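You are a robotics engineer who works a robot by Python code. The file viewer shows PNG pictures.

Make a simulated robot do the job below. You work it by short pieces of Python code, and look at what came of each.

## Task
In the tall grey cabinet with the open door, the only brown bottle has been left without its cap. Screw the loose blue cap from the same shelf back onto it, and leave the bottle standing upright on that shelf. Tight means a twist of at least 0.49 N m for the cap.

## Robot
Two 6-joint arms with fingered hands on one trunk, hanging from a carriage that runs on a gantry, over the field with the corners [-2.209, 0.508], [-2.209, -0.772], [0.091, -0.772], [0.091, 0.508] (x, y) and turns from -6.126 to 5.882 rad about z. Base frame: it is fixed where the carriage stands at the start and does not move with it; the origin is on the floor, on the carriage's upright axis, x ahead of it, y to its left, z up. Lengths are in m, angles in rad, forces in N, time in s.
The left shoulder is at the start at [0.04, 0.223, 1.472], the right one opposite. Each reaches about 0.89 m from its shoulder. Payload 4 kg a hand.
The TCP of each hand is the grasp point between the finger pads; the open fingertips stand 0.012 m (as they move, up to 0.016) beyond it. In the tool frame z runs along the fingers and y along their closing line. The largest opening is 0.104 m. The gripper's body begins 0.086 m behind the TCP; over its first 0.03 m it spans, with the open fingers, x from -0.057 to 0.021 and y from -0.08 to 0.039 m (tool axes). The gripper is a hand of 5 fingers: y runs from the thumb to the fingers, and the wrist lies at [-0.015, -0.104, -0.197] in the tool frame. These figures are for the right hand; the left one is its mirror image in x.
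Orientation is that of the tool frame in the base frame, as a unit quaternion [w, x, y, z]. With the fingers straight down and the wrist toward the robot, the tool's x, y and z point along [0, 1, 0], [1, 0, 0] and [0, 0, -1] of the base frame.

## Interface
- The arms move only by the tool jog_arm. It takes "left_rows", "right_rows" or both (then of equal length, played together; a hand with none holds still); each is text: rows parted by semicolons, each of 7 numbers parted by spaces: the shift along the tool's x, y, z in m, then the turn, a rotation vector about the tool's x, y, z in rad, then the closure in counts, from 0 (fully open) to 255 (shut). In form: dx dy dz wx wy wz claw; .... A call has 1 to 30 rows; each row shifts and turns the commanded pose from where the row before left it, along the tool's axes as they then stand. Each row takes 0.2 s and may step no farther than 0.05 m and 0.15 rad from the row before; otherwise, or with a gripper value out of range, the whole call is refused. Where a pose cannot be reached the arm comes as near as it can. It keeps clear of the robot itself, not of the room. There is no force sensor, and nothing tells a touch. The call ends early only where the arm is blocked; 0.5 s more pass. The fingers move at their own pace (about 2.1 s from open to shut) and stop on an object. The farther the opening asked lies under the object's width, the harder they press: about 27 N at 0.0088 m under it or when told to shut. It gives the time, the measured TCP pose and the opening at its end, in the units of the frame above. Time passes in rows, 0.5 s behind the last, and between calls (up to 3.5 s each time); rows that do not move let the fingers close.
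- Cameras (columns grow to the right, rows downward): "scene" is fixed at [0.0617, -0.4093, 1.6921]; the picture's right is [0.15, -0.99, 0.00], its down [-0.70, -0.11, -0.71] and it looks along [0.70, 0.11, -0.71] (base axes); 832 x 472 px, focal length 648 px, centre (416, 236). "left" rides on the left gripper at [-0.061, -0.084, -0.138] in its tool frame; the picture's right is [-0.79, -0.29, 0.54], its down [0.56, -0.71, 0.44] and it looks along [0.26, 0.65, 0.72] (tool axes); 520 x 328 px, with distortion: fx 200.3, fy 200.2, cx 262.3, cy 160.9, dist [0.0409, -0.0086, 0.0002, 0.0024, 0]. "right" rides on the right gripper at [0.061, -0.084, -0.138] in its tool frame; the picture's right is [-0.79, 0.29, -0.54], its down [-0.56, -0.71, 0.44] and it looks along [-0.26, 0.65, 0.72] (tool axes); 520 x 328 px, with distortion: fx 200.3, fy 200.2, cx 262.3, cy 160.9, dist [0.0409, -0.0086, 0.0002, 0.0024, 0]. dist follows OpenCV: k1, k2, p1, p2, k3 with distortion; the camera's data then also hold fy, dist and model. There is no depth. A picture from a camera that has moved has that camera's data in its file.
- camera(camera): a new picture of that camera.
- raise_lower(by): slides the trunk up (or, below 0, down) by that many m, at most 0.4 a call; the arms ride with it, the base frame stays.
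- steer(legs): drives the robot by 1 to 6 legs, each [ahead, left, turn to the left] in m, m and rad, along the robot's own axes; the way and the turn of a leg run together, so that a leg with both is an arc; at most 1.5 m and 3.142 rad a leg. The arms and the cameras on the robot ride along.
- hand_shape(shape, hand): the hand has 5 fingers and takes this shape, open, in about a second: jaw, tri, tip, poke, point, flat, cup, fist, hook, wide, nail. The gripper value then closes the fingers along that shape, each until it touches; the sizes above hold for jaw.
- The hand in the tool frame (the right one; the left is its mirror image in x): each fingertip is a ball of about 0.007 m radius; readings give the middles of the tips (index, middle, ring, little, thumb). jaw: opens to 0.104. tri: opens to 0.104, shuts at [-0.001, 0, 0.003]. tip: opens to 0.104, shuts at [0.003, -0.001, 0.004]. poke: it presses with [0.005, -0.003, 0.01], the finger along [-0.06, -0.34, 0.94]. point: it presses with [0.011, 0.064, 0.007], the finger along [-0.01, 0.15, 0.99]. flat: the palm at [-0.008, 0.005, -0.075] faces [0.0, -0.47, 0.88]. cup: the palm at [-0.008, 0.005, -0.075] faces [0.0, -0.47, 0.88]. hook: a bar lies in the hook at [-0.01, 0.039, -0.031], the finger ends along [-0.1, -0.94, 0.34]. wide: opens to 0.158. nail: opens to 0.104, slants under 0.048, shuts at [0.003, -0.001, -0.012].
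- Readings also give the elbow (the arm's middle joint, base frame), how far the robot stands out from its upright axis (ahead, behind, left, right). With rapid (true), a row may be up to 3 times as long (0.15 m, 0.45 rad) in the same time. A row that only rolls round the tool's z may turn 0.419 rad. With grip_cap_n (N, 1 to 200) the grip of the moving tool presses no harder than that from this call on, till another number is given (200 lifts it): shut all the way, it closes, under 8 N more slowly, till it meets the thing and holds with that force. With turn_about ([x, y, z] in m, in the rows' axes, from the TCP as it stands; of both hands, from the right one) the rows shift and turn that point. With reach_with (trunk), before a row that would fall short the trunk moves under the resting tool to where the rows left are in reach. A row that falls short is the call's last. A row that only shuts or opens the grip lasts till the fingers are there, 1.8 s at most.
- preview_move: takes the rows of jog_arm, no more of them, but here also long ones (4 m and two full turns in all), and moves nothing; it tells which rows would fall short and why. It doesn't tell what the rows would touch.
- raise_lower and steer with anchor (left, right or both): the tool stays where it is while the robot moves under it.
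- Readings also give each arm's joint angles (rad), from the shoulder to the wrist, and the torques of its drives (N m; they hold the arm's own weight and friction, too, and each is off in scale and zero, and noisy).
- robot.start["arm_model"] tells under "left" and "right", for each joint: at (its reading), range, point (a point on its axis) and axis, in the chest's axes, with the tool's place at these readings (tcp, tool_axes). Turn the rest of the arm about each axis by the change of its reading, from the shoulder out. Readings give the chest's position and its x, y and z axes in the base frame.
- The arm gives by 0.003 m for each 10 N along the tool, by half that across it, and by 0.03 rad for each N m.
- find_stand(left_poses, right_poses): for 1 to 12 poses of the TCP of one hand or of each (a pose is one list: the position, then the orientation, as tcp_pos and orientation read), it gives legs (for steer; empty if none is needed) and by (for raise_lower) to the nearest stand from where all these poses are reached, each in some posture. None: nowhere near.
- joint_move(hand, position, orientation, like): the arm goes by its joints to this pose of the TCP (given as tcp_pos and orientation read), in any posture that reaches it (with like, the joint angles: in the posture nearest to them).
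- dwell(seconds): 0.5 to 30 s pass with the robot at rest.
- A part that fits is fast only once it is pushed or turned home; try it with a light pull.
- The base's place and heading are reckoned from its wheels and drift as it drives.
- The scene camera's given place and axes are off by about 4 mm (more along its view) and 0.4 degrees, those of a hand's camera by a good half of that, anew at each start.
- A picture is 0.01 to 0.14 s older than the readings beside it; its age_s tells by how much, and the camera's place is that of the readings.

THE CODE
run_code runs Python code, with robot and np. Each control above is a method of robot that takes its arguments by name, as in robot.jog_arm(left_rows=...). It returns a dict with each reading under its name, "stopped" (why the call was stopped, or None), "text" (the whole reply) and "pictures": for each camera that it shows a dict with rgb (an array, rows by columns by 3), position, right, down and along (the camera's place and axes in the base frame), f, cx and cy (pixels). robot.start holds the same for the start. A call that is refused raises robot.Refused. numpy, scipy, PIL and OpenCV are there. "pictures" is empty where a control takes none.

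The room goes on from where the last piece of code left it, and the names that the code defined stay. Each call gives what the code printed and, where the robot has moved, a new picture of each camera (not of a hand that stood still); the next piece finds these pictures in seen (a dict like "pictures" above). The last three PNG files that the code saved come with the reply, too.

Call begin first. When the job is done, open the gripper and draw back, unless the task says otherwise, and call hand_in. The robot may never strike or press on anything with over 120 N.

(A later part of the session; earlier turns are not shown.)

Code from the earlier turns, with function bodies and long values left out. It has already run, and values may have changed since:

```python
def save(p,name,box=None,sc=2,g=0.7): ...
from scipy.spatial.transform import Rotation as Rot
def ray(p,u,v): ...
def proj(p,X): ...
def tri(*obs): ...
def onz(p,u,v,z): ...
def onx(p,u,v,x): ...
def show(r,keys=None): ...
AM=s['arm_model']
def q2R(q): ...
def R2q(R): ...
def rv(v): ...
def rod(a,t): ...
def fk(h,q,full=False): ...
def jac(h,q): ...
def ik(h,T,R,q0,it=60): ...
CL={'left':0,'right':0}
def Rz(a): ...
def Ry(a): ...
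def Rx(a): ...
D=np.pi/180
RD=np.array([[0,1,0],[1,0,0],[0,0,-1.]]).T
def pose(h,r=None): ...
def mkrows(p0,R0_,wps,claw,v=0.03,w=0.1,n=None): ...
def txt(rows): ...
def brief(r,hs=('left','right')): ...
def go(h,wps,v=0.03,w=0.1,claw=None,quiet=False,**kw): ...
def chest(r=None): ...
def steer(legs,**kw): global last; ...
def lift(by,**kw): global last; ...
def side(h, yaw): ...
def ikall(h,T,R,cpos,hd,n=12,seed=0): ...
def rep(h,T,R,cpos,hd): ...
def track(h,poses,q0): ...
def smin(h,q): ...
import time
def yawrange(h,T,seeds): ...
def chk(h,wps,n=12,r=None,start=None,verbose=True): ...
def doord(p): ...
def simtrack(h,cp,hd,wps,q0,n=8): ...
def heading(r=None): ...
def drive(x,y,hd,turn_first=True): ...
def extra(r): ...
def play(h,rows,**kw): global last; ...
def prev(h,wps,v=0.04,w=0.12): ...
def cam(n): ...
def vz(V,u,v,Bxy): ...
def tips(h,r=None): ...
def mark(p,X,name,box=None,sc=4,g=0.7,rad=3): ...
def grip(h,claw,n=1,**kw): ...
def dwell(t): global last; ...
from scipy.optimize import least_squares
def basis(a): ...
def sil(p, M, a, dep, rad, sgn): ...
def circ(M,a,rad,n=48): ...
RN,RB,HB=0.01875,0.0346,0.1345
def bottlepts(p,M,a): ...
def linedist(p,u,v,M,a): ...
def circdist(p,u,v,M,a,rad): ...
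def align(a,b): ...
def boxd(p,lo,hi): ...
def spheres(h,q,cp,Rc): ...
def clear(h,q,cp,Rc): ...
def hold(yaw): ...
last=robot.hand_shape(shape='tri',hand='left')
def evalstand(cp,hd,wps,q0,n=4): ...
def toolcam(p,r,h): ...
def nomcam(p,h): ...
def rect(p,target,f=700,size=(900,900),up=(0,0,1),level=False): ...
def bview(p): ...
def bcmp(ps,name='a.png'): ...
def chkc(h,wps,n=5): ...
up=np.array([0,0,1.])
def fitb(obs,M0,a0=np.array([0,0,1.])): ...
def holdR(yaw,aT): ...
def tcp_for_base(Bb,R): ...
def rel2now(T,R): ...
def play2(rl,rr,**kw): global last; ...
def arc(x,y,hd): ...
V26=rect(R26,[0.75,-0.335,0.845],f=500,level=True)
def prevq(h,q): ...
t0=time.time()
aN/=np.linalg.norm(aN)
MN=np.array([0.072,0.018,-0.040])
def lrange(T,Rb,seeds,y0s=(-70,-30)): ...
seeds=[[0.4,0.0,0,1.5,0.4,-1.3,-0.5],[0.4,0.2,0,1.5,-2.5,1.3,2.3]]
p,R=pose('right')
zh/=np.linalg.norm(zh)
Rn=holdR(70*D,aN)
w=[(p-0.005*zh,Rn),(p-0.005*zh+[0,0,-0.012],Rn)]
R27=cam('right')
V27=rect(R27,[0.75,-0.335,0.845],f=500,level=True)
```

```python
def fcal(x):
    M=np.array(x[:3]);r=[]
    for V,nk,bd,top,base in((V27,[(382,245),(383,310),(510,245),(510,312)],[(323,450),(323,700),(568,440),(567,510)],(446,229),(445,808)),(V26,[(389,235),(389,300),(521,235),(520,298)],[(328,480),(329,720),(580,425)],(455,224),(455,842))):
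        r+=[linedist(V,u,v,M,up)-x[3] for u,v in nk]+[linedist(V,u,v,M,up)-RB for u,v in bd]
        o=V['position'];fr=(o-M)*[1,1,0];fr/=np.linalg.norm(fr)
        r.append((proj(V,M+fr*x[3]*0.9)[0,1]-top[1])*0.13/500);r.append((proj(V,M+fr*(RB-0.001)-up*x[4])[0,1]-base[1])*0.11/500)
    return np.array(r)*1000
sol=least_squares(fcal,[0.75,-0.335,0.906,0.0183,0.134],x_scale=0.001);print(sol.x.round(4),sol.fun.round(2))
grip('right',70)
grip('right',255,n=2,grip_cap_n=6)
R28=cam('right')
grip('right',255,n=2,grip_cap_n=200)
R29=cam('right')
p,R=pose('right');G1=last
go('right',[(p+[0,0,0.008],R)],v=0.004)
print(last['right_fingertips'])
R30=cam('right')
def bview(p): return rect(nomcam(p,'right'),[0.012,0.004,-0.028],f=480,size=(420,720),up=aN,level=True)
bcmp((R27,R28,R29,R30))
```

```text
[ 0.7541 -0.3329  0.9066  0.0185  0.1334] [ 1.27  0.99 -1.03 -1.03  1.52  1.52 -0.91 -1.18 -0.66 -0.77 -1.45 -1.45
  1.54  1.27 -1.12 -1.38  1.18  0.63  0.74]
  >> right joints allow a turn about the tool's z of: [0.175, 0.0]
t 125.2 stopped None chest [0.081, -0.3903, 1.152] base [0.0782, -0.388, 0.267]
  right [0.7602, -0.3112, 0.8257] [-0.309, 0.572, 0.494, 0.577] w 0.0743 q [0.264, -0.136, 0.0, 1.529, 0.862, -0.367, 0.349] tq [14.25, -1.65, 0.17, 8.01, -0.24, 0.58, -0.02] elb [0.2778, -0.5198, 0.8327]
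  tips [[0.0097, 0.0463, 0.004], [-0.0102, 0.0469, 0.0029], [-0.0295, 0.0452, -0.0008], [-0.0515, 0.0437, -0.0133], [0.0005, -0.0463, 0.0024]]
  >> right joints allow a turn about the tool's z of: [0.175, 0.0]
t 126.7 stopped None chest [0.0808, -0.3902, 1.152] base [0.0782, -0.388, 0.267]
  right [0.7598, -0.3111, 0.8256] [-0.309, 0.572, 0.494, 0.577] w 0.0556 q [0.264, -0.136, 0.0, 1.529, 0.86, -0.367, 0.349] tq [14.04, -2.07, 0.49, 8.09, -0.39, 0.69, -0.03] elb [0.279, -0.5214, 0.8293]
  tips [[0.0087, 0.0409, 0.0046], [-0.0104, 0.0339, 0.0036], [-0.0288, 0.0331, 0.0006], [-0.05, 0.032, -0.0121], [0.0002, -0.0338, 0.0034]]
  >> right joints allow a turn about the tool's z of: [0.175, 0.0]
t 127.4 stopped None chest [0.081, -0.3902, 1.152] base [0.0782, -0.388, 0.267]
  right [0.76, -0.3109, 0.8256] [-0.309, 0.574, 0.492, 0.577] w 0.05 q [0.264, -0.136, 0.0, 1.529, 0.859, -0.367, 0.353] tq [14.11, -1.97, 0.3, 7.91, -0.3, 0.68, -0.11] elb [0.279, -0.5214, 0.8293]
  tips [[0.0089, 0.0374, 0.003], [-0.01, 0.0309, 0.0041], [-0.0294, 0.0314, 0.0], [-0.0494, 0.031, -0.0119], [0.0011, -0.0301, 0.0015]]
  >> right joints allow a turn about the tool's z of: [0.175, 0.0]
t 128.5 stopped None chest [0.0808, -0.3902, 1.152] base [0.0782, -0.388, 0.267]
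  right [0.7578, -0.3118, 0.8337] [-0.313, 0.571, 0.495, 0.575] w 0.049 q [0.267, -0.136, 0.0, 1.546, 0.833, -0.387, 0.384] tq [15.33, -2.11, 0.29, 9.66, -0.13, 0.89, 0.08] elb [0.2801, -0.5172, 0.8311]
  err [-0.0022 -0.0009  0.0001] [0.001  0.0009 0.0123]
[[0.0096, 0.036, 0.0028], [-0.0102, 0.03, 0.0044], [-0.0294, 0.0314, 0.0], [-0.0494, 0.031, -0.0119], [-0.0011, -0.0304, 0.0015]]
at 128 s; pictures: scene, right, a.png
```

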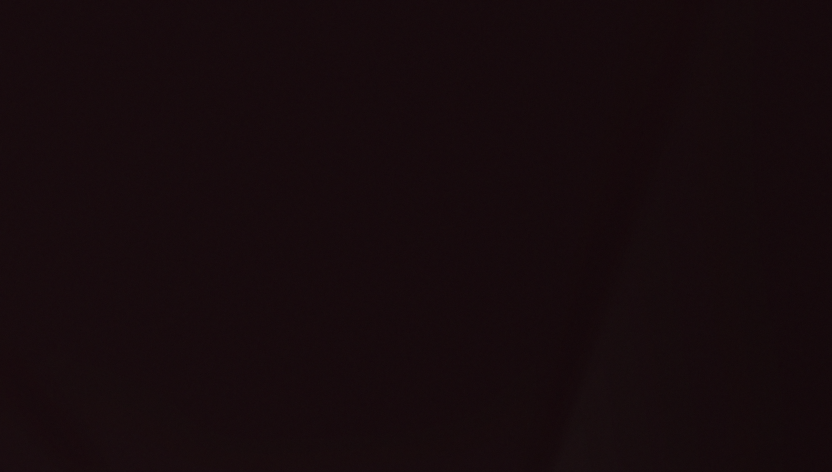

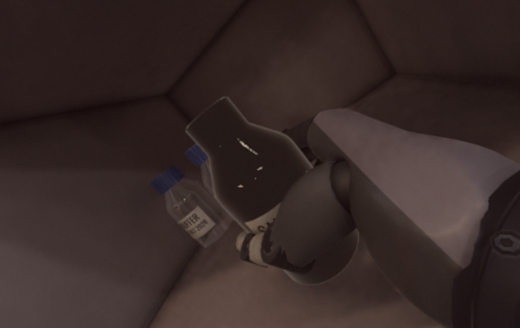

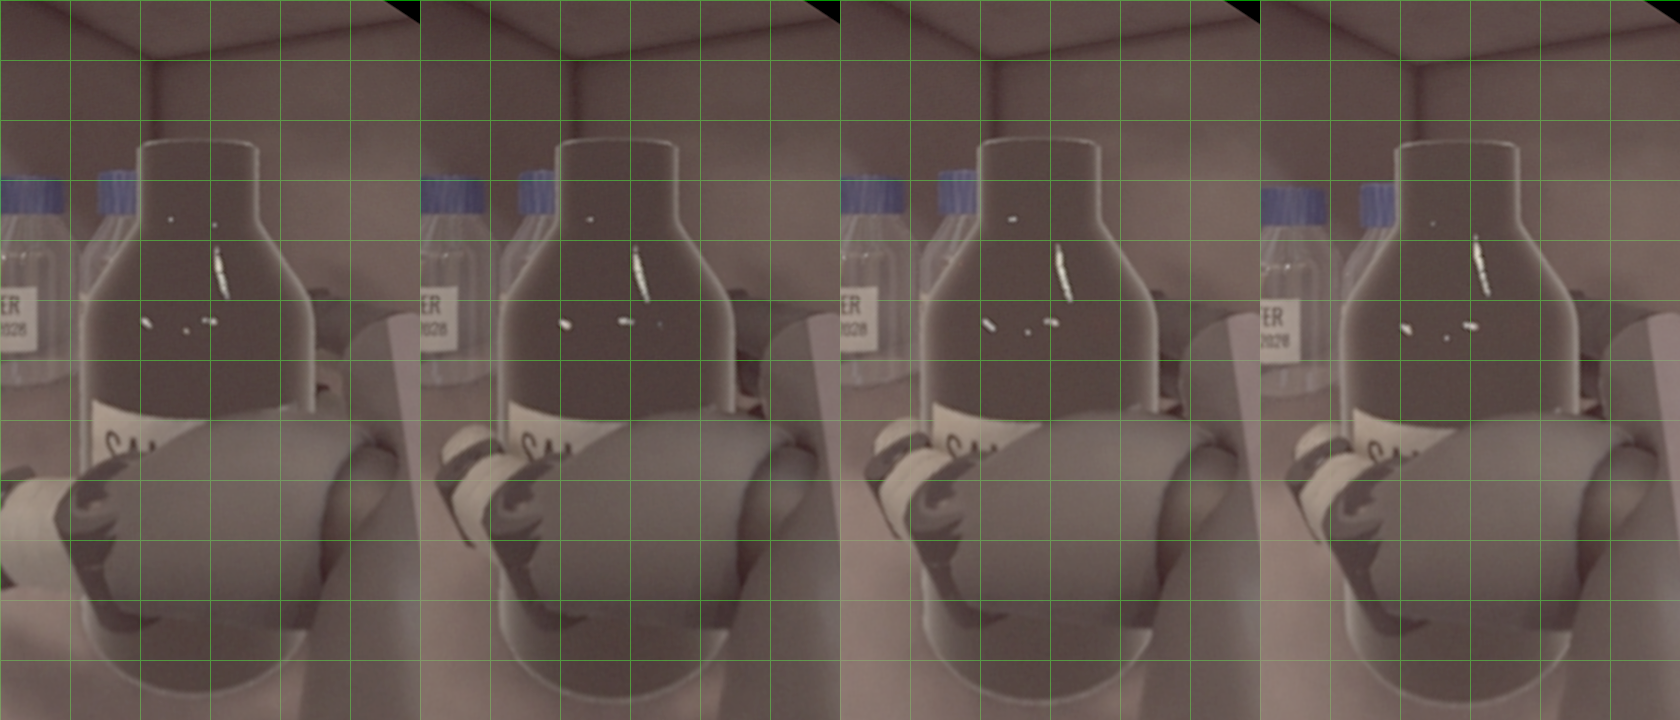

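```python
ims=[R30]
for t in(15,20,25):
    dwell(t);ims.append(cam('right'));print(last['time'],last['right_gripper_width'],last['right_fingertips'],last['right_joint torques'],last['left_gripper_width'])
bcmp(ims)
L31=cam('left');mark(L31,tips('left'),'b.png',box=(190,120,340,290),sc=6,rad=2)
```

```text
143.5 0.0496 [[0.0095, 0.0356, 0.0035], [-0.0109, 0.0298, 0.0033], [-0.0273, 0.0295, 0.0001], [-0.0494, 0.031, -0.0119], [0.0002, -0.0311, 0.0026]] [15.97, -2.06, 0.32, 9.29, -0.09, 0.9, -0.01] 0.0378
163.5 0.0489 [[0.0088, 0.036, 0.003], [-0.0109, 0.0298, 0.0033], [-0.0276, 0.0299, -0.0006], [-0.0504, 0.0305, -0.0126], [-0.0001, -0.0309, 0.0022]] [15.76, -2.22, 0.48, 9.09, -0.13, 0.91, 0.01] 0.0378
188.5 0.0483 [[0.009, 0.036, 0.0028], [-0.0099, 0.029, 0.0032], [-0.029, 0.0291, -0.0002], [-0.0497, 0.0322, -0.0123], [0.0001, -0.0297, 0.0013]] [15.8, -2.16, 0.28, 9.11, -0.09, 0.9, 0.0] 0.0373
at 188 s; pictures: scene, a.png, b.png
```

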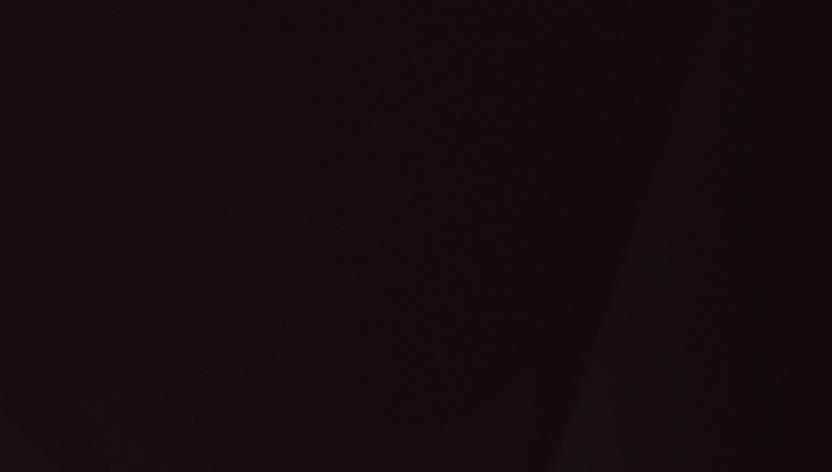

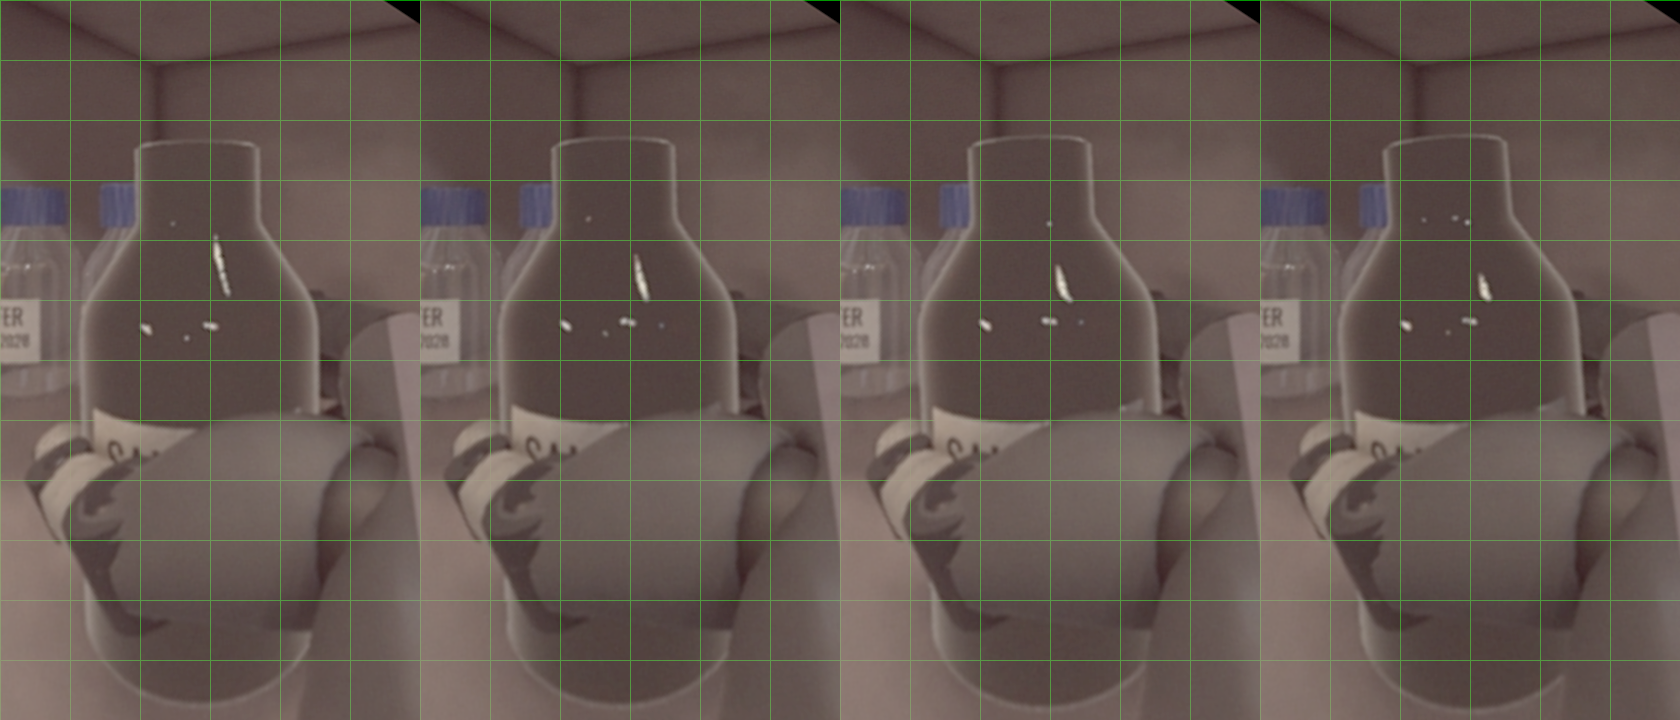

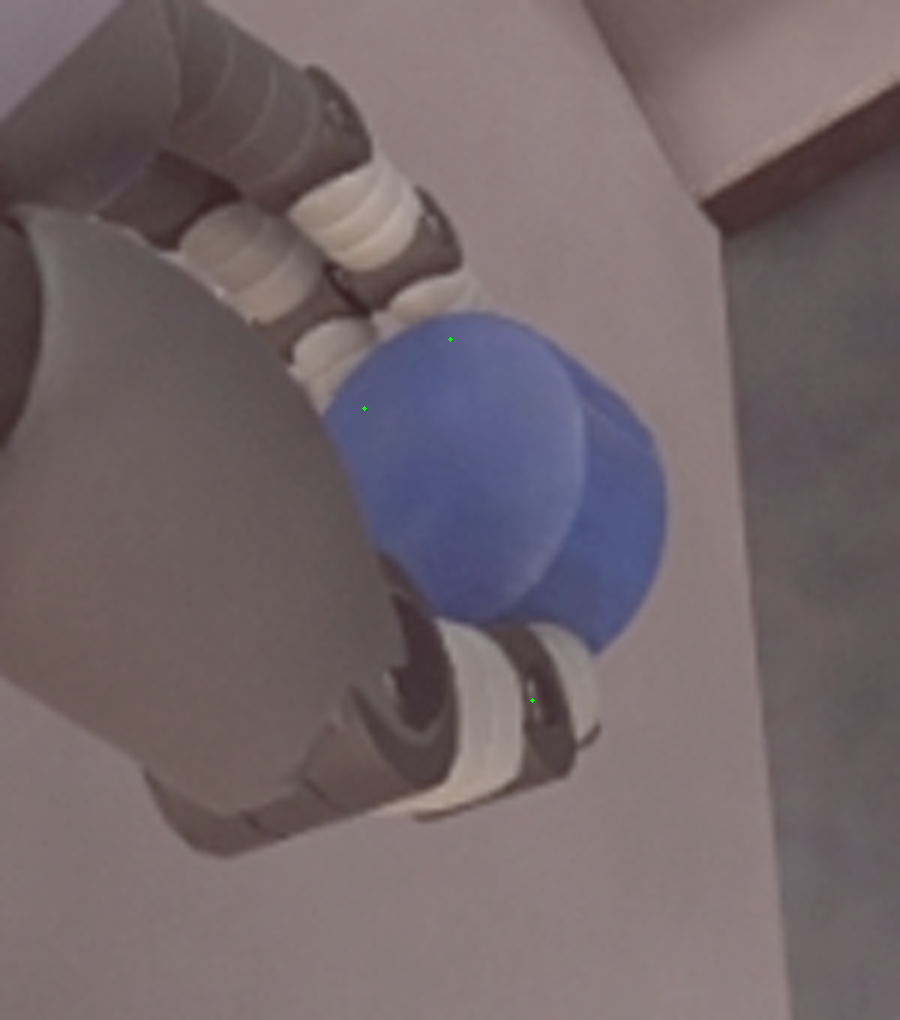

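```python
R31=ims[-1]
c,Rc=chest();p,R=pose('right')
aN2=np.array([0.975,0.172,-0.135]);aN2/=np.linalg.norm(aN2)
w=[(p+[0,0,0.012],holdR(70*D,aN2)),(np.array([0.63,-0.385,0.85]),holdR(72*D,aN2)),(c+Rc@[0.50,-0.19,-0.29],holdR(heading()+70*D,aN2))]
prev('right',w)
if chkc('right',w)>0.0:
    go('right',w,v=0.02,w=0.06)
    p,R=pose('right')
    if p[0]<0.62:
        drive(-0.33,-0.58,0.0,turn_first=False)
        lift(0.28)
R32=cam('right');bcmp((R31,R32))
```

```text
every row is in reach
right fingertips at the last pose, as now bent (base frame): [[0.647, -0.441, 0.877], [0.645, -0.443, 0.857], [0.647, -0.449, 0.84], [0.652, -0.464, 0.821], [0.586, -0.438, 0.857]]
smin 0.048 {'upper': (0.157, 'cam'), 'shelf': (0.019, 'hand'), 'right': (0.018, 'fing'), 'left': (0.265, 'fing'), 'b1': (0.095, 'fing'), 'ub': (0.191, 'cam'), 'door': (0.318, 'fing')}
  >> right joints allow a turn about the tool's z of: [2.443, 0.0]
t 191.6 stopped None chest [0.081, -0.3904, 1.152] base [0.0782, -0.3881, 0.267]
  right [0.614, -0.4432, 0.8631] [-0.397, 0.514, 0.551, 0.525] w 0.0481 q [-0.173, 0.386, 0.0, 2.103, 1.279, -0.483, 0.534] tq [7.78, 5.62, 0.3, 8.29, -0.04, 1.07, -0.02] elb [0.1848, -0.7295, 0.8321]
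  err [0.001  0.0001 0.0012] [ 0.0009  0.0018 -0.0064]
t 195.8 stopped None chest [-0.3325, -0.5813, 1.1524] base [-0.3334, -0.5779, -0.007]
  left [-0.0726, -0.3387, 0.6212] [0.001, 0.778, 0.629, -0.002] w 0.0373 q [-0.66, -0.026, 0.0, 2.225, 0.152, -0.939, -0.284] tq [-1.55, 0.11, -0.97, 10.05, -0.48, 0.87, 0.08] elb [-0.4804, -0.3671, 0.8601]
  right [0.1685, -0.7703, 0.8627] [-0.325, 0.582, 0.478, 0.572] w 0.0478 q [-0.173, 0.386, 0.0, 2.101, 1.279, -0.483, 0.532] tq [8.02, 5.86, 0.44, 8.57, -0.1, 1.02, 0.02] elb [-0.3153, -0.9325, 0.8319]
t 199.8 stopped None chest [-0.3319, -0.5804, 1.4297] base [-0.3334, -0.5779, -0.007]
  left [-0.0736, -0.3378, 0.9015] [0.001, 0.778, 0.629, -0.002] w 0.0373 q [-0.66, -0.024, 0.0, 2.229, 0.152, -0.942, -0.283] tq [-2.01, -0.42, -0.85, 10.38, -0.5, 0.81, 0.05] elb [-0.4781, -0.367, 1.1395]
  right [0.1687, -0.7695, 1.1414] [-0.325, 0.582, 0.478, 0.572] w 0.0481 q [-0.175, 0.384, 0.0, 2.105, 1.274, -0.483, 0.538] tq [8.26, 6.04, 0.35, 8.78, -0.15, 1.03, 0.03] elb [-0.3159, -0.935, 1.1096]
at 200 s; pictures: scene, right, left, a.png
```

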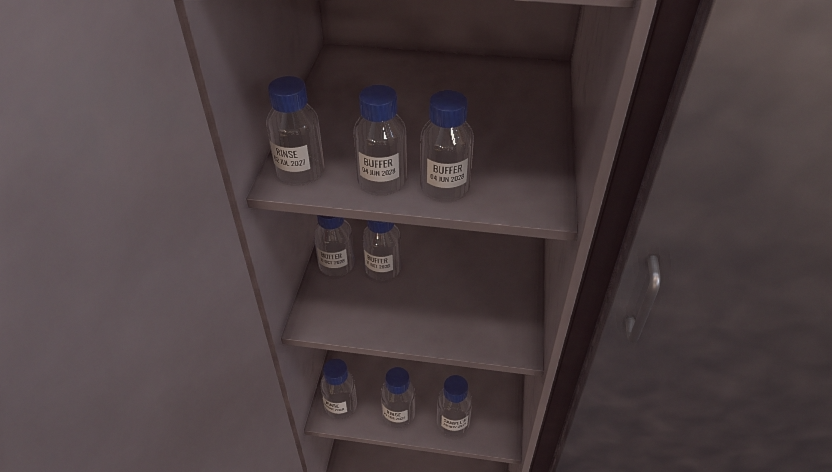

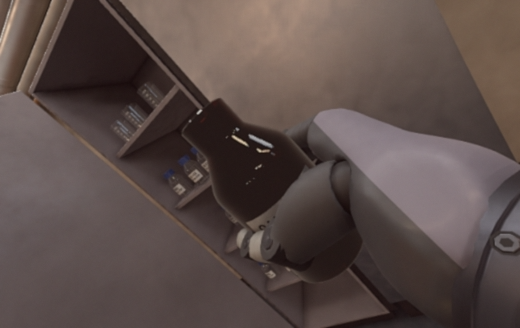

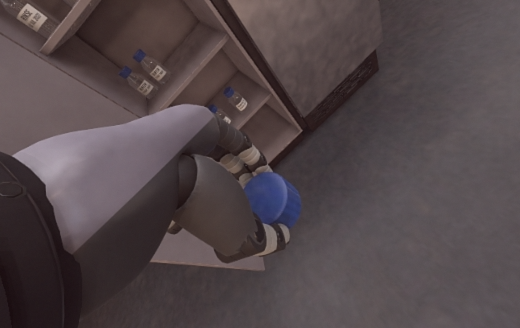

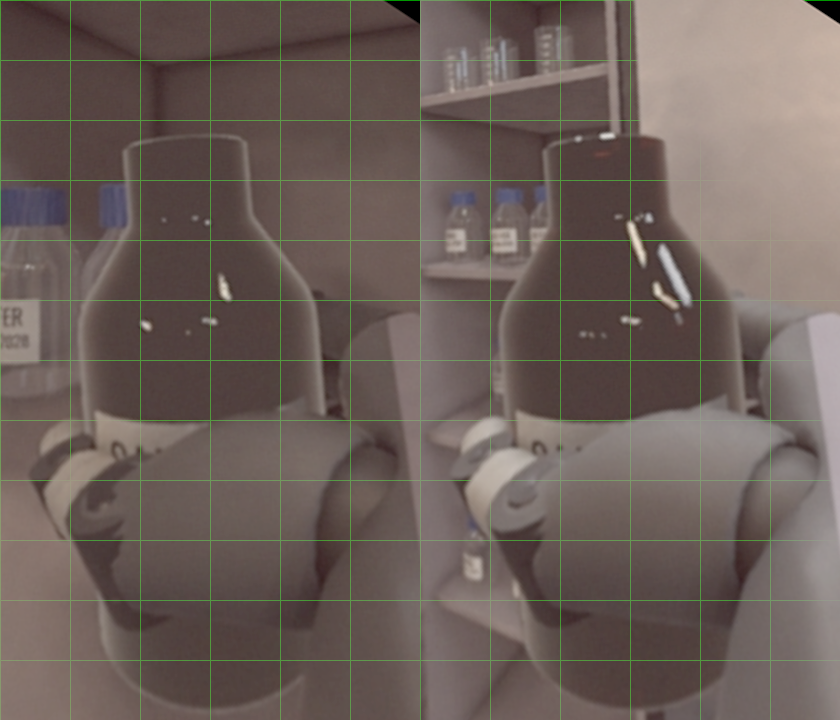

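```python
RN=0.0184;HB=0.1334
Vb=bview(R31)
MT,aT=fitb([(Vb,'neck',[(124,152),(128,220),(248,148),(252,210)],1),(Vb,'body',[(80,325),(84,410),(319,325),(325,405)],1),(Vb,'top',[(186,145)],1),(Vb,'base',[(210,709),(130,675)],1)],[0.08,0.01,-0.04],aN2)
AM['left']['range'][1][0]=-0.165;AM['right']['range'][1][0]=-0.165
t0=time.time();res=[]
for bx in(0.50,0.54,0.58):
 for by in(0.02,0.045,0.07):
  for bz in(-0.40,-0.36,-0.32):
    M=np.array([bx,by,bz]);o=[]
    for yaw in(95,105,115):
        R=holdR(yaw*D,aT);q,e,er=ik('right',M-R@MT,R,[0.1,0,0,1.7,1.3,-0.8,0.2],it=40)
        if e<1e-3 and er<5e-3:o.append((yaw,round(float(smin('right',q)),3),round(float(q[1]),2)))
    if not o: continue
    L=lrange(M,np.eye(3),seeds[1:],(-80,))
    if L: print(bx,by,bz,'L',L,'R',o)
```

```text
M [ 0.0756  0.0129 -0.0325] a [ 0.983  0.158 -0.096] rms 0.22
0.5 0.02 -0.4 L [(-60, -120, 'F')] R [(95, 0.06, -0.1), (105, 0.053, -0.07), (115, 0.027, -0.06)]
0.5 0.02 -0.36 L [(-60, -110, 'F')] R [(95, 0.071, -0.13), (105, 0.071, -0.09), (115, 0.062, -0.07)]
0.5 0.02 -0.32 L [(-60, -100, 'F')] R [(95, 0.079, -0.16), (105, 0.082, -0.12), (115, 0.079, -0.09)]
0.5 0.045 -0.4 L [(-50, -120, 'F')] R [(95, 0.058, -0.15), (105, 0.05, -0.12), (115, 0.023, -0.1)]
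0.5 0.045 -0.36 L [(-50, -110, 'F')] R [(105, 0.07, -0.14), (115, 0.06, -0.12)]
0.5 0.045 -0.32 L [(-50, -90, 'F')] R [(115, 0.077, -0.14)]
0.5 0.07 -0.4 L [(-40, -110, 'F')] R [(105, 0.047, -0.16), (115, 0.013, -0.14)]
0.5 0.07 -0.36 L [(-40, -100, 'F')] R [(115, 0.057, -0.16)]
0.54 0.02 -0.4 L [(-50, -150, 'F')] R [(95, 0.044, -0.09), (105, 0.016, -0.06)]
0.54 0.02 -0.36 L [(-50, -130, 'F')] R [(95, 0.062, -0.11), (105, 0.055, -0.08), (115, 0.029, -0.06)]
0.54 0.02 -0.32 L [(-60, -110, 'F')] R [(95, 0.072, -0.14), (105, 0.072, -0.1), (115, 0.06, -0.08)]
0.54 0.045 -0.4 L [(-40, -150, 'F')] R [(95, 0.041, -0.13), (105, 0.0, -0.09)]
0.54 0.045 -0.36 L [(-50, -120, 'F')] R [(95, 0.06, -0.16), (105, 0.053, -0.12), (115, 0.024, -0.1)]
0.54 0.045 -0.32 L [(-50, -110, 'F')] R [(105, 0.07, -0.15), (115, 0.058, -0.12)]
0.54 0.07 -0.36 L [(-40, -120, 'F')] R [(115, 0.016, -0.14)]
0.54 0.07 -0.32 L [(-40, -100, 'F')] R [(115, 0.055, -0.17)]
0.58 0.02 -0.36 L [(-50, -130, 'F')] R [(95, 0.046, -0.09), (105, 0.017, -0.06)]
0.58 0.02 -0.32 L [(-50, -140, 'F')] R [(95, 0.062, -0.12), (105, 0.054, -0.08), (115, 0.019, -0.06)]
0.58 0.045 -0.36 L [(-40, -130, 'F')] R [(95, 0.044, -0.14), (105, 0.006, -0.1)]
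0.58 0.045 -0.32 L [(-40, -140, 'F')] R [(105, 0.051, -0.13), (115, 0.011, -0.1)]
at 200 s; pictures: none, as the robot has not moved
```

```python
AM['left']['range'][1][0]=-0.185;AM['right']['range'][1][0]=-0.185
Mrel=np.array([0.565,0.035,-0.335])
for y in range(-45,-150,-15):
    q,e,er=ik('left',Mrel+[0,0,0.0],Rz(y*D)@RD,seeds[1]);print(y,round(e,4),q.round(2),round(smin('left',q),3))
c,Rc=chest()
Tl=np.array([0.55,0.15,-0.29]);Rl=Rz(-65*D)@RD
qf,e,er=ik('left',Tl,Rl,seeds[1]);qn,e2,_=ik('left',Tl,Rl,seeds[0]);print(qf.round(2),e,qn.round(2),e2)
q0=np.array(last['left_joint angles'])
for t in np.linspace(0,1,9):
    T,R=fk('left',q0+(qf-q0)*t);print((c+Rc@T).round(3),R[:,2].round(2),round(doord(c+Rc@T),3))
print(last['right_tcp_pos'])
```

```text
-45 0.0 [ 0.5  -0.13  0.    1.58 -2.83  1.59  2.47] 0.124
-60 0.0 [ 0.56 -0.09  0.    1.45 -2.68  1.64  2.25] 0.127
-75 0.0 [ 0.64 -0.07  0.    1.31 -2.58  1.71  2.02] 0.121
-90 0.0 [ 0.72 -0.07  0.    1.15 -2.53  1.79  1.78] 0.109
-105 0.0 [ 0.81 -0.08  0.    0.98 -2.53  1.88  1.53] 0.093
-120 0.0 [ 0.91 -0.09  0.    0.8  -2.58  1.95  1.28] 0.074
-135 0.0 [ 1.02 -0.12  0.    0.58 -2.67  2.    1.01] 0.051
[ 0.61  0.2   0.    1.51 -2.35  1.78  2.22] 5.742081733373677e-06 [ 0.59 -0.07  0.    1.78  0.56 -1.99 -0.77] 3.7833769497566145e-07
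[-0.072 -0.337  0.901] [ 0. -0. -1.] 0.499
[ 0.051 -0.286  0.971] [ 0.38  0.14 -0.91] 0.397
[ 0.143 -0.28   1.079] [ 0.72  0.18 -0.67] 0.363
[ 0.196 -0.326  1.184] [ 0.93  0.04 -0.37] 0.392
[ 0.216 -0.404  1.247] [ 0.95 -0.22 -0.21] 0.461
[ 0.219 -0.478  1.25 ] [ 0.83 -0.47 -0.3 ] 0.53
[ 0.22  -0.511  1.21 ] [ 0.63 -0.51 -0.59] 0.563
[ 0.222 -0.491  1.162] [ 0.35 -0.31 -0.88] 0.543
[ 0.218 -0.43   1.14 ] [ 0.  0. -1.] 0.485
[0.1687, -0.7695, 1.1414]
at 200 s; pictures: none, as the robot has not moved
```

```python
last=robot.joint_move(hand='left',position=list(c+Rc@Tl),orientation=list(R2q(Rc@Rl)),like=list(qf));brief(last);extra(last)
if last['left_joint angles'][5]>0:
    drive(-0.13,-0.52,heading())
    c,Rc=chest()
    Rw=holdR(heading()+100*D,aT);Mw=c+Rc@Mrel
    w=[(Mw-Rw@MT,Rw)]
    prev('right',w)
    if chk('right',w): go('right',w,v=0.02,w=0.06)
R33=cam('right');L33=cam('left');S33=cam('scene');r33=last
bcmp((R31,R33))
```

```text
Traceback (most recent call last):
  File "code59", line 2, in <module>
    last=robot.joint_move(hand='left',position=list(c+Rc@Tl),orientation=list(R2q(Rc@Rl)),like=list(qf));brief(last);extra(last)
Refused: it found no way there; nothing moved
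at 200 s; pictures: scene
```

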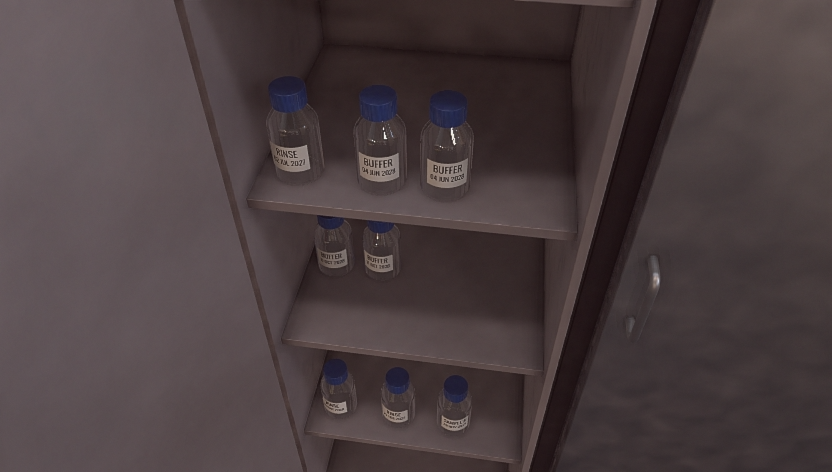

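```python
def jm(h,q):
    global last
    c,Rc=chest();T,R=fk(h,q)
    try:
        last=robot.joint_move(hand=h,position=[float(x) for x in c+Rc@T],orientation=[float(x) for x in R2q(Rc@R)],like=[float(x) for x in q]);brief(last,(h,));extra(last);return True
    except robot.Refused as e:
        print('refused',e);return False
for t in(0.22,0.55,1.0):
    if not jm('left',q0+(qf-q0)*t): break
```

```text
t 201.3 stopped None chest [-0.332, -0.5804, 1.4297] base [-0.3335, -0.5779, -0.007]
  left [0.1246, -0.2762, 1.0521] [0.183, 0.646, 0.672, 0.312] w 0.0373 q [-0.379, 0.028, 0.0, 2.066, -0.403, -0.342, 0.272] tq [3.76, 1.39, -0.82, 11.03, -0.76, 1.38, 0.11] elb [-0.3912, -0.3465, 1.1009]
refused it found no way there; nothing moved
at 201 s; pictures: scene, left
```

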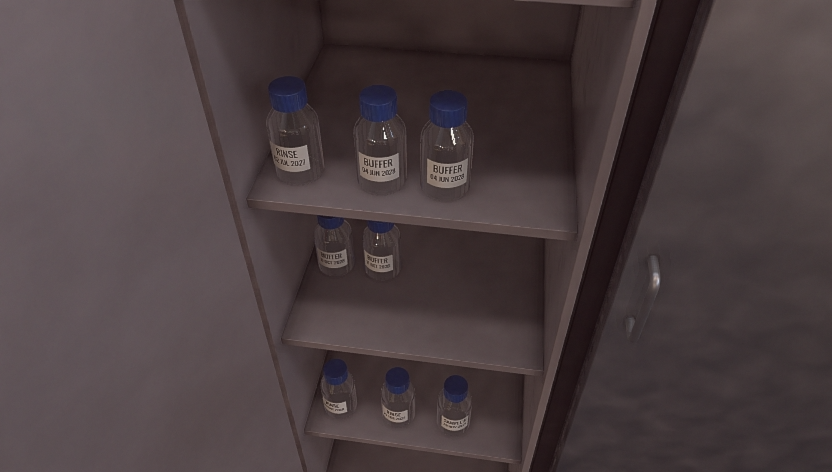

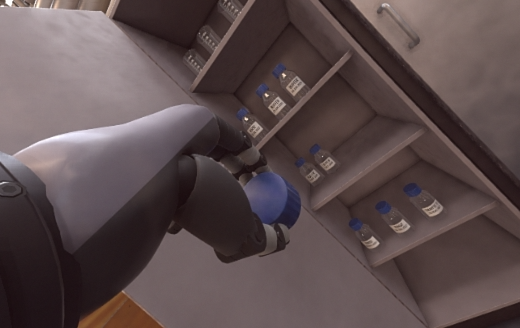

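```python
def qwps(h,qs):
    c,Rc=chest();return [(c+Rc@fk(h,q)[0],Rc@fk(h,q)[1]) for q in qs]
wq=qwps('left',[q0+(qf-q0)*t for t in np.linspace(0.25,1,26)])
rows=mkrows(*pose('left'),wq,255,n=1)
print(robot.preview_move(left_rows=txt(rows))['text'])
print(robot.find_stand(left_poses=[list(wq[-1][0])+list(R2q(wq[-1][1]))])['text'])
```

```text
every row is in reach
left fingertips at the last pose, as now bent (base frame): [[0.222, -0.458, 1.136], [0.238, -0.45, 1.136], [0.24, -0.415, 1.206], [0.254, -0.406, 1.21], [0.206, -0.405, 1.137]]
legs: []
by: 0.0
at 201 s; pictures: scene
```

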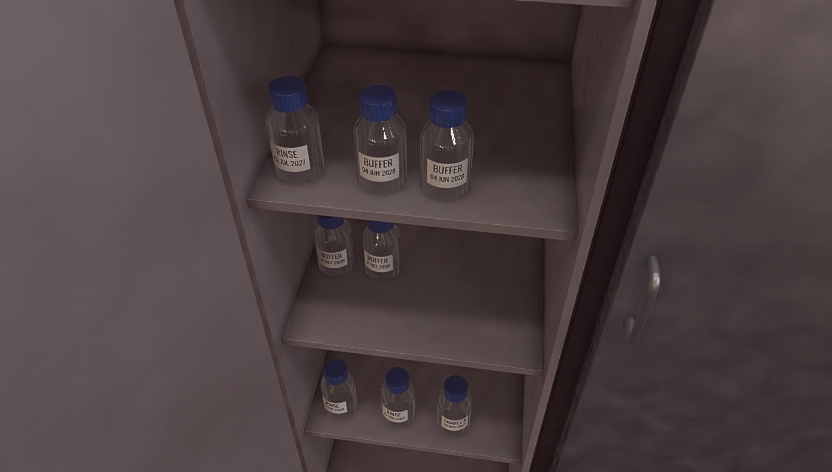

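```python
play('left',rows[:10]);brief(last,('left',));print((q0+(qf-q0)*np.linspace(0.25,1,26)[9]).round(2))
```

```text
>> left joints allow a turn about the tool's z of: [2.793, -0.524]
t 203.8 stopped None chest [-0.332, -0.5803, 1.4301] base [-0.3334, -0.5779, -0.007]
  left [0.2168, -0.4173, 1.2507] [0.424, 0.694, 0.346, 0.468] w 0.0373 q [-0.002, 0.093, 0.0, 1.852, -1.145, 0.476, 1.009] tq [10.57, 1.34, -0.99, 9.73, 0.26, 0.36, 0.07] elb [-0.2634, -0.33, 1.0876]
[ 0.    0.09  0.    1.85 -1.15  0.47  1.02]
at 204 s; pictures: scene, left
```

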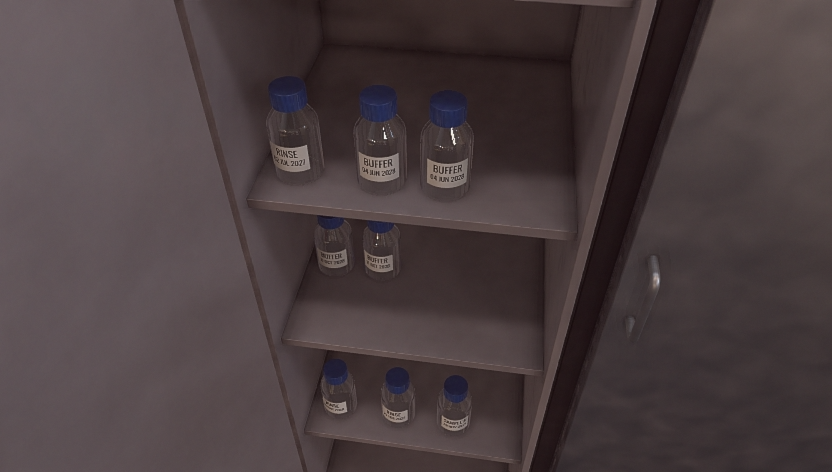

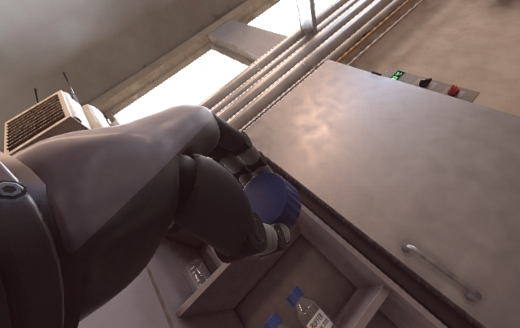

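```python
play('left',mkrows(*pose('left'),wq[10:],255,n=1));brief(last,('left',))
if last['left_joint angles'][5]>1.5:
    drive(-0.13,-0.52,heading())
    c,Rc=chest()
    Rw=holdR(heading()+100*D,aT);Mw=c+Rc@Mrel
    w=[(Mw-Rw@MT,Rw)]
    prev('right',w)
    if chk('right',w): go('right',w,v=0.02,w=0.06)
R33=cam('right');L33=cam('left');S33=cam('scene');r33=last
bcmp((R31,R33))
```

```text
>> left joints allow a turn about the tool's z of: [0.524, -0.873]
t 207.5 stopped None chest [-0.3319, -0.5804, 1.4301] base [-0.3334, -0.5779, -0.007]
  left [0.2186, -0.4311, 1.1406] [0.001, 0.976, 0.216, -0.001] w 0.0374 q [0.613, 0.202, 0.0, 1.506, -2.351, 1.78, 2.222] tq [19.89, 1.68, -1.0, 8.61, 0.93, -0.37, 0.12] elb [-0.0749, -0.2879, 1.1737]
t 209.7 stopped None chest [-0.1308, -0.5206, 1.4302] base [-0.1293, -0.5201, 0.003]
  left [0.4187, -0.3717, 1.1404] [0.0, 0.977, 0.216, 0.0] w 0.0373 q [0.611, 0.202, 0.0, 1.506, -2.351, 1.778, 2.22] tq [20.41, 1.8, -0.93, 8.23, 0.97, -0.46, 0.02] elb [0.1297, -0.2299, 1.1736]
  right [0.3701, -0.7096, 1.1425] [-0.325, 0.582, 0.477, 0.572] w 0.048 q [-0.173, 0.386, 0.0, 2.103, 1.274, -0.485, 0.538] tq [8.16, 4.91, 0.33, 8.43, -0.11, 1.04, 0.0] elb [-0.1172, -0.8732, 1.1091]
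every row is in reach
right fingertips at the last pose, as now bent (base frame): [[0.463, -0.451, 1.03], [0.46, -0.454, 1.01], [0.463, -0.458, 0.993], [0.472, -0.472, 0.973], [0.403, -0.464, 1.011]]
chk right 12 / 12 smin 0.053 qend [ 0.39 -0.13  0.    1.08  1.53 -1.05 -0.31]
  >> right joints allow a turn about the tool's z of: [0.349, -0.349]
t 213.2 stopped None chest [-0.1307, -0.5207, 1.4303] base [-0.1291, -0.5201, 0.003]
  right [0.4294, -0.4617, 1.0146] [-0.477, 0.429, 0.603, 0.474] w 0.0476 q [0.391, -0.124, 0.0, 1.077, 1.538, -1.052, -0.318] tq [16.22, -3.9, 0.29, 8.09, 1.52, -0.13, 0.05] elb [0.0657, -0.701, 1.1257]
  err [ 0.0001 -0.0009 -0.0011] [ 0.0012 -0.004   0.0033]
at 213 s; pictures: scene, right, left, a.png
```

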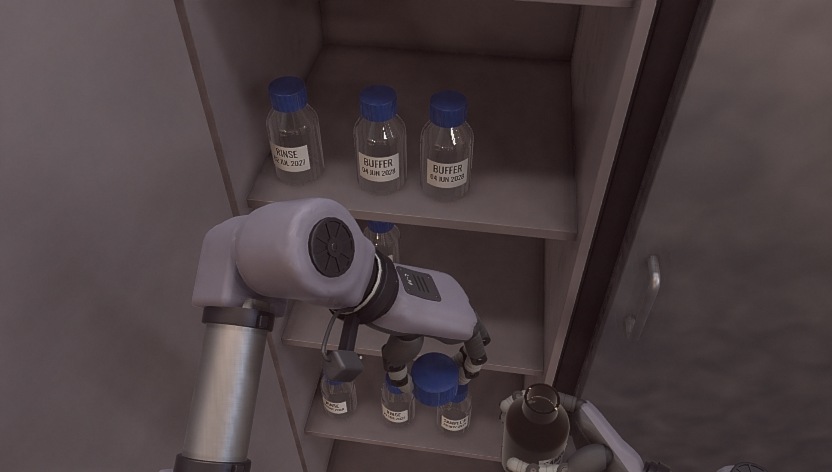

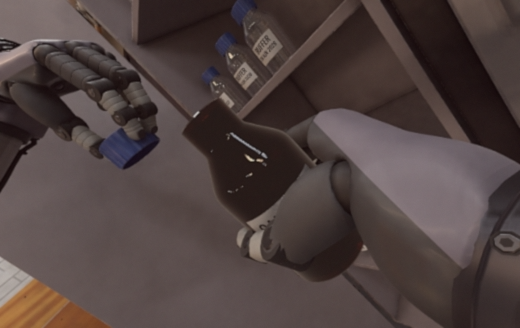

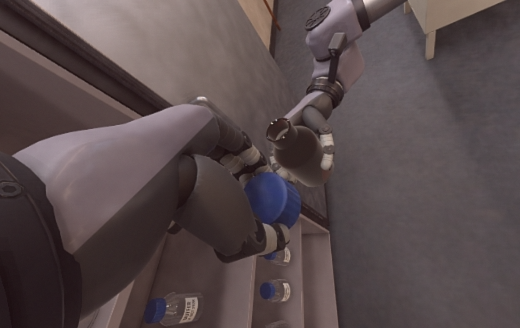

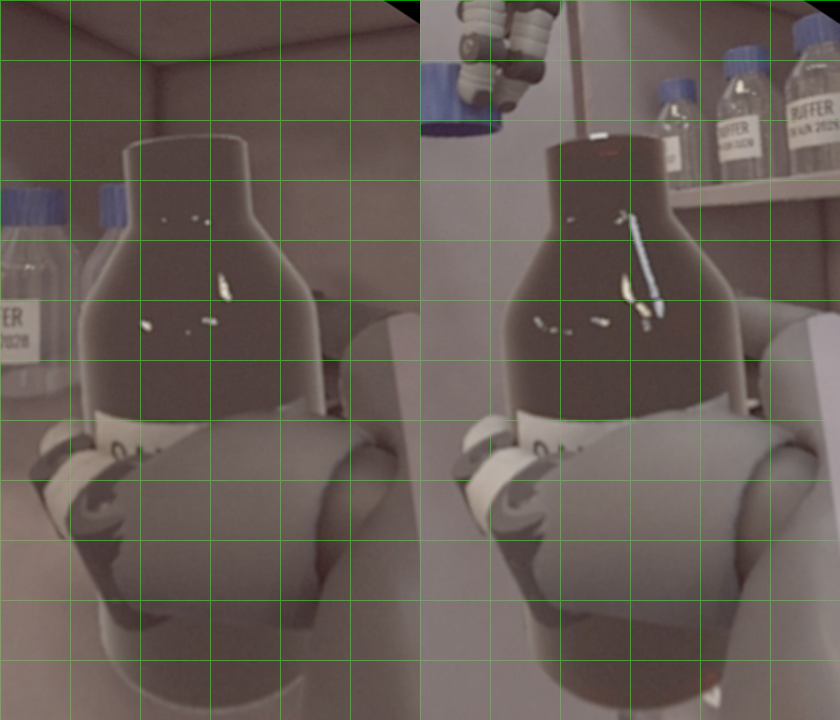

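```python
RCAP,HC=0.0228,0.0255
KT=np.array([0.0005,0.0,0.019]);kT=np.array([0,0,-1.])   # cap's open-end centre and its up axis in the left tool frame
def cappts(p,K,k):
    X=[circ(K,k,RCAP,24),circ(K+HC*k,k,RCAP,24)]
    for sg in(1,-1): X.append(sil(p,K+HC*k,k,np.linspace(0,HC,5),RCAP,sg)[0])
    return np.vstack(X)
def both(r=None):
    pl,Rl_=pose('left',r);pr,Rr=pose('right',r);return pl+Rl_@KT,Rl_@kT,pr+Rr@MT,Rr@aT
K,k,M,a=both();print(K,k,M,a)
VL=rect(L33,M-0.04*a,f=1100,size=(700,800));VR=rect(R33,(M+K)/2+[0,0,-0.02],f=700,size=(900,800),level=True);VS=rect(S33,(M+K)/2,f=3600,size=(1100,800))
for V,n in((VL,'a.png'),(VR,'b.png'),(VS,'c.png')): mark(V,np.vstack([bottlepts(V,M,a),cappts(V,K,k)]),n,sc=1,g=0.55,rad=2)
```

```text
[ 0.4192534  -0.37158922  1.1213    ] [0. 0. 1.] [ 0.43400662 -0.4862985   1.09400629] [-0.00400466 -0.00119574  0.99999127]
at 213 s; pictures: a.png, b.png, c.png
```

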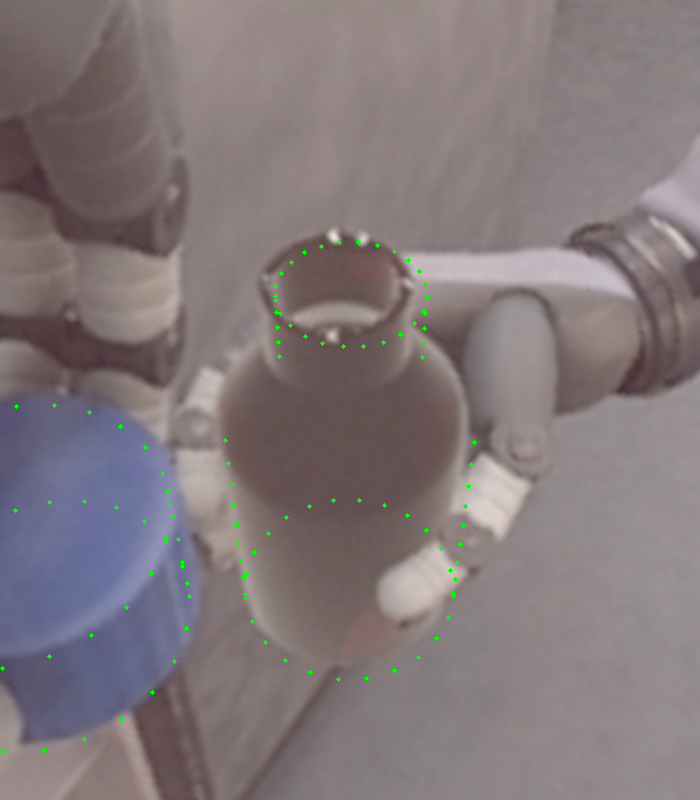

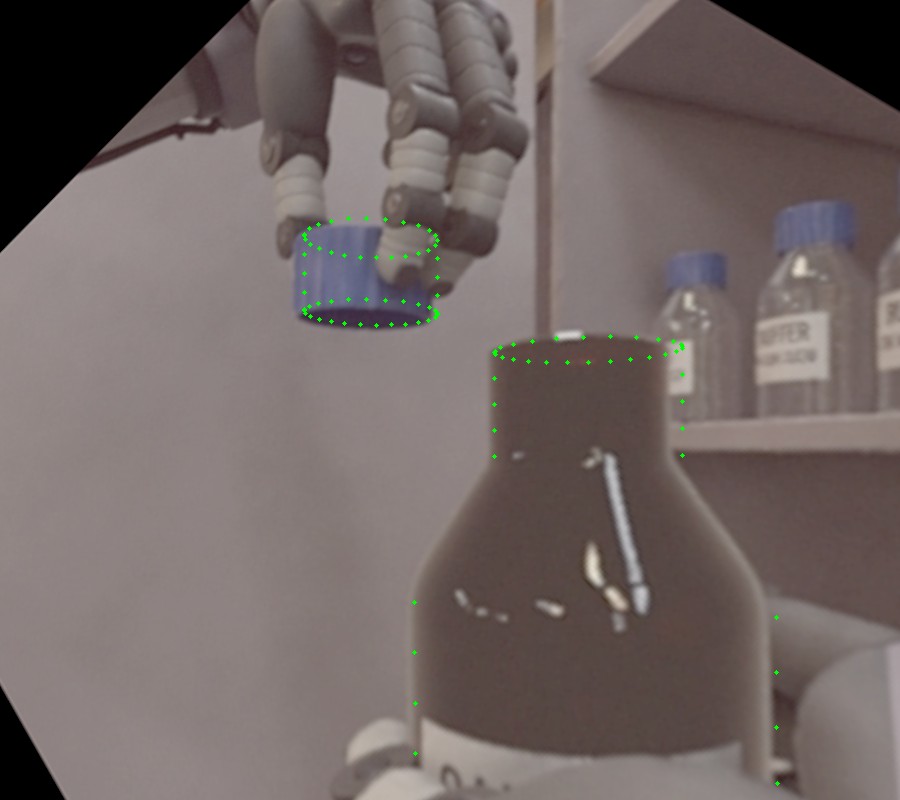

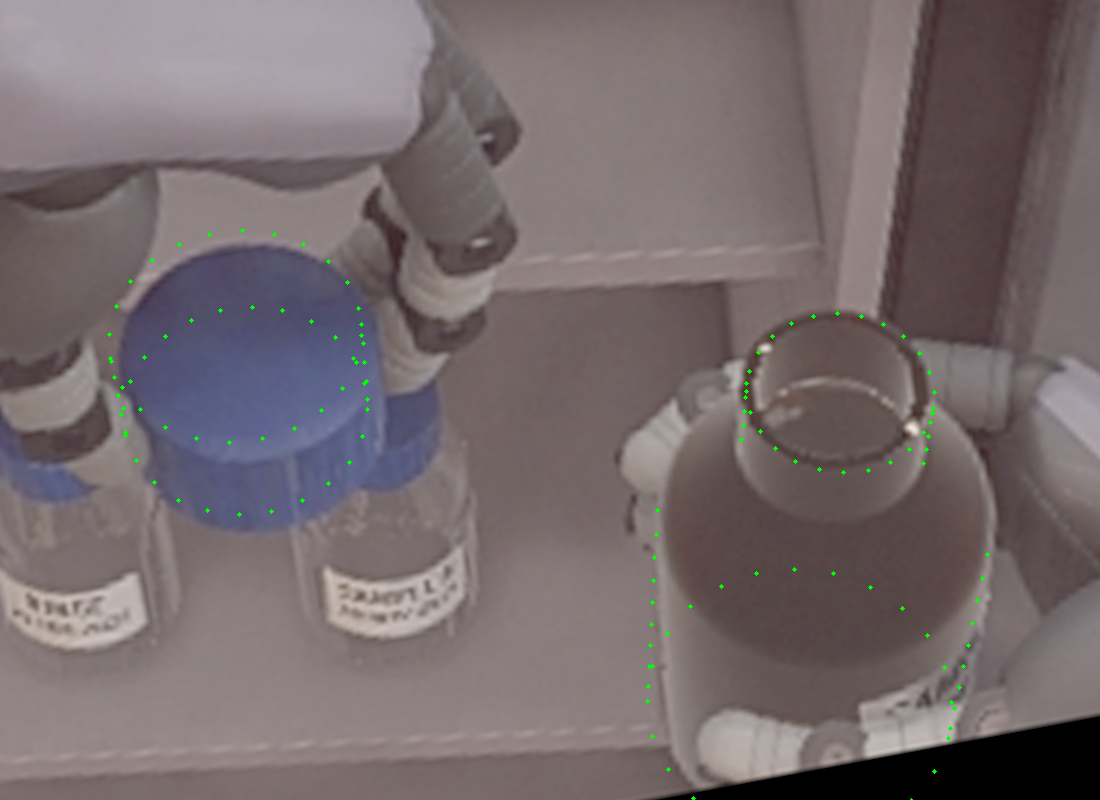

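```python
RCAP=0.0236
Y0=-55*D
Rl0=Rz(heading()+Y0)@RD
w=[(M+[0,0,0.027]-Rl0@KT,Rl0),(M+[0,0,0.010]-Rl0@KT,Rl0)]
prev('left',w)
go('left',w,v=0.015,w=0.05)
def views(marks=True):
    global VL,VR,VS,PL,PR,PS
    PL,PR,PS=cam('left'),cam('right'),cam('scene')
    K,k,M,a=both()
    VL=rect(PL,M,f=1300,size=(800,800));VR=rect(PR,M+[0,0,-0.005],f=1100,size=(800,900),level=True);VS=rect(PS,M,f=5000,size=(800,900))
    for V,n in((VL,'a.png'),(VR,'b.png'),(VS,'c.png')):
        if marks: mark(V,np.vstack([bottlepts(V,M,a),cappts(V,K,k)]),n,sc=1,g=0.55,rad=1)
        else: save(V,n,sc=1,g=0.55)
views();r34=last;print(both())
```

```text
every row is in reach
left fingertips at the last pose, as now bent (base frame): [[0.442, -0.512, 1.119], [0.456, -0.501, 1.119], [0.453, -0.467, 1.189], [0.465, -0.456, 1.193], [0.418, -0.464, 1.12]]
  >> left joints allow a turn about the tool's z of: [1.047, -0.175]
t 215.7 stopped None chest [-0.1307, -0.5206, 1.4303] base [-0.1292, -0.5201, 0.003]
  left [0.4337, -0.4866, 1.1233] [0.0, 0.954, 0.301, -0.002] w 0.0373 q [0.581, -0.105, 0.0, 1.527, -2.723, 1.684, 2.361] tq [19.95, -4.24, -0.64, 9.1, 1.02, -0.51, 0.03] elb [0.1217, -0.3312, 1.1643]
  err [ 0.0001 -0.      0.0003] [-0.0012  0.0038 -0.    ]
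(array([ 0.43403701, -0.48633591,  1.10429825]), array([0.00381325, 0.00120313, 0.99999201]), array([ 0.43343283, -0.48585545,  1.09446034]), array([-6.16469608e-03,  6.10730350e-04,  9.99980812e-01]))
at 216 s; pictures: scene, left, a.png, b.png, c.png
```

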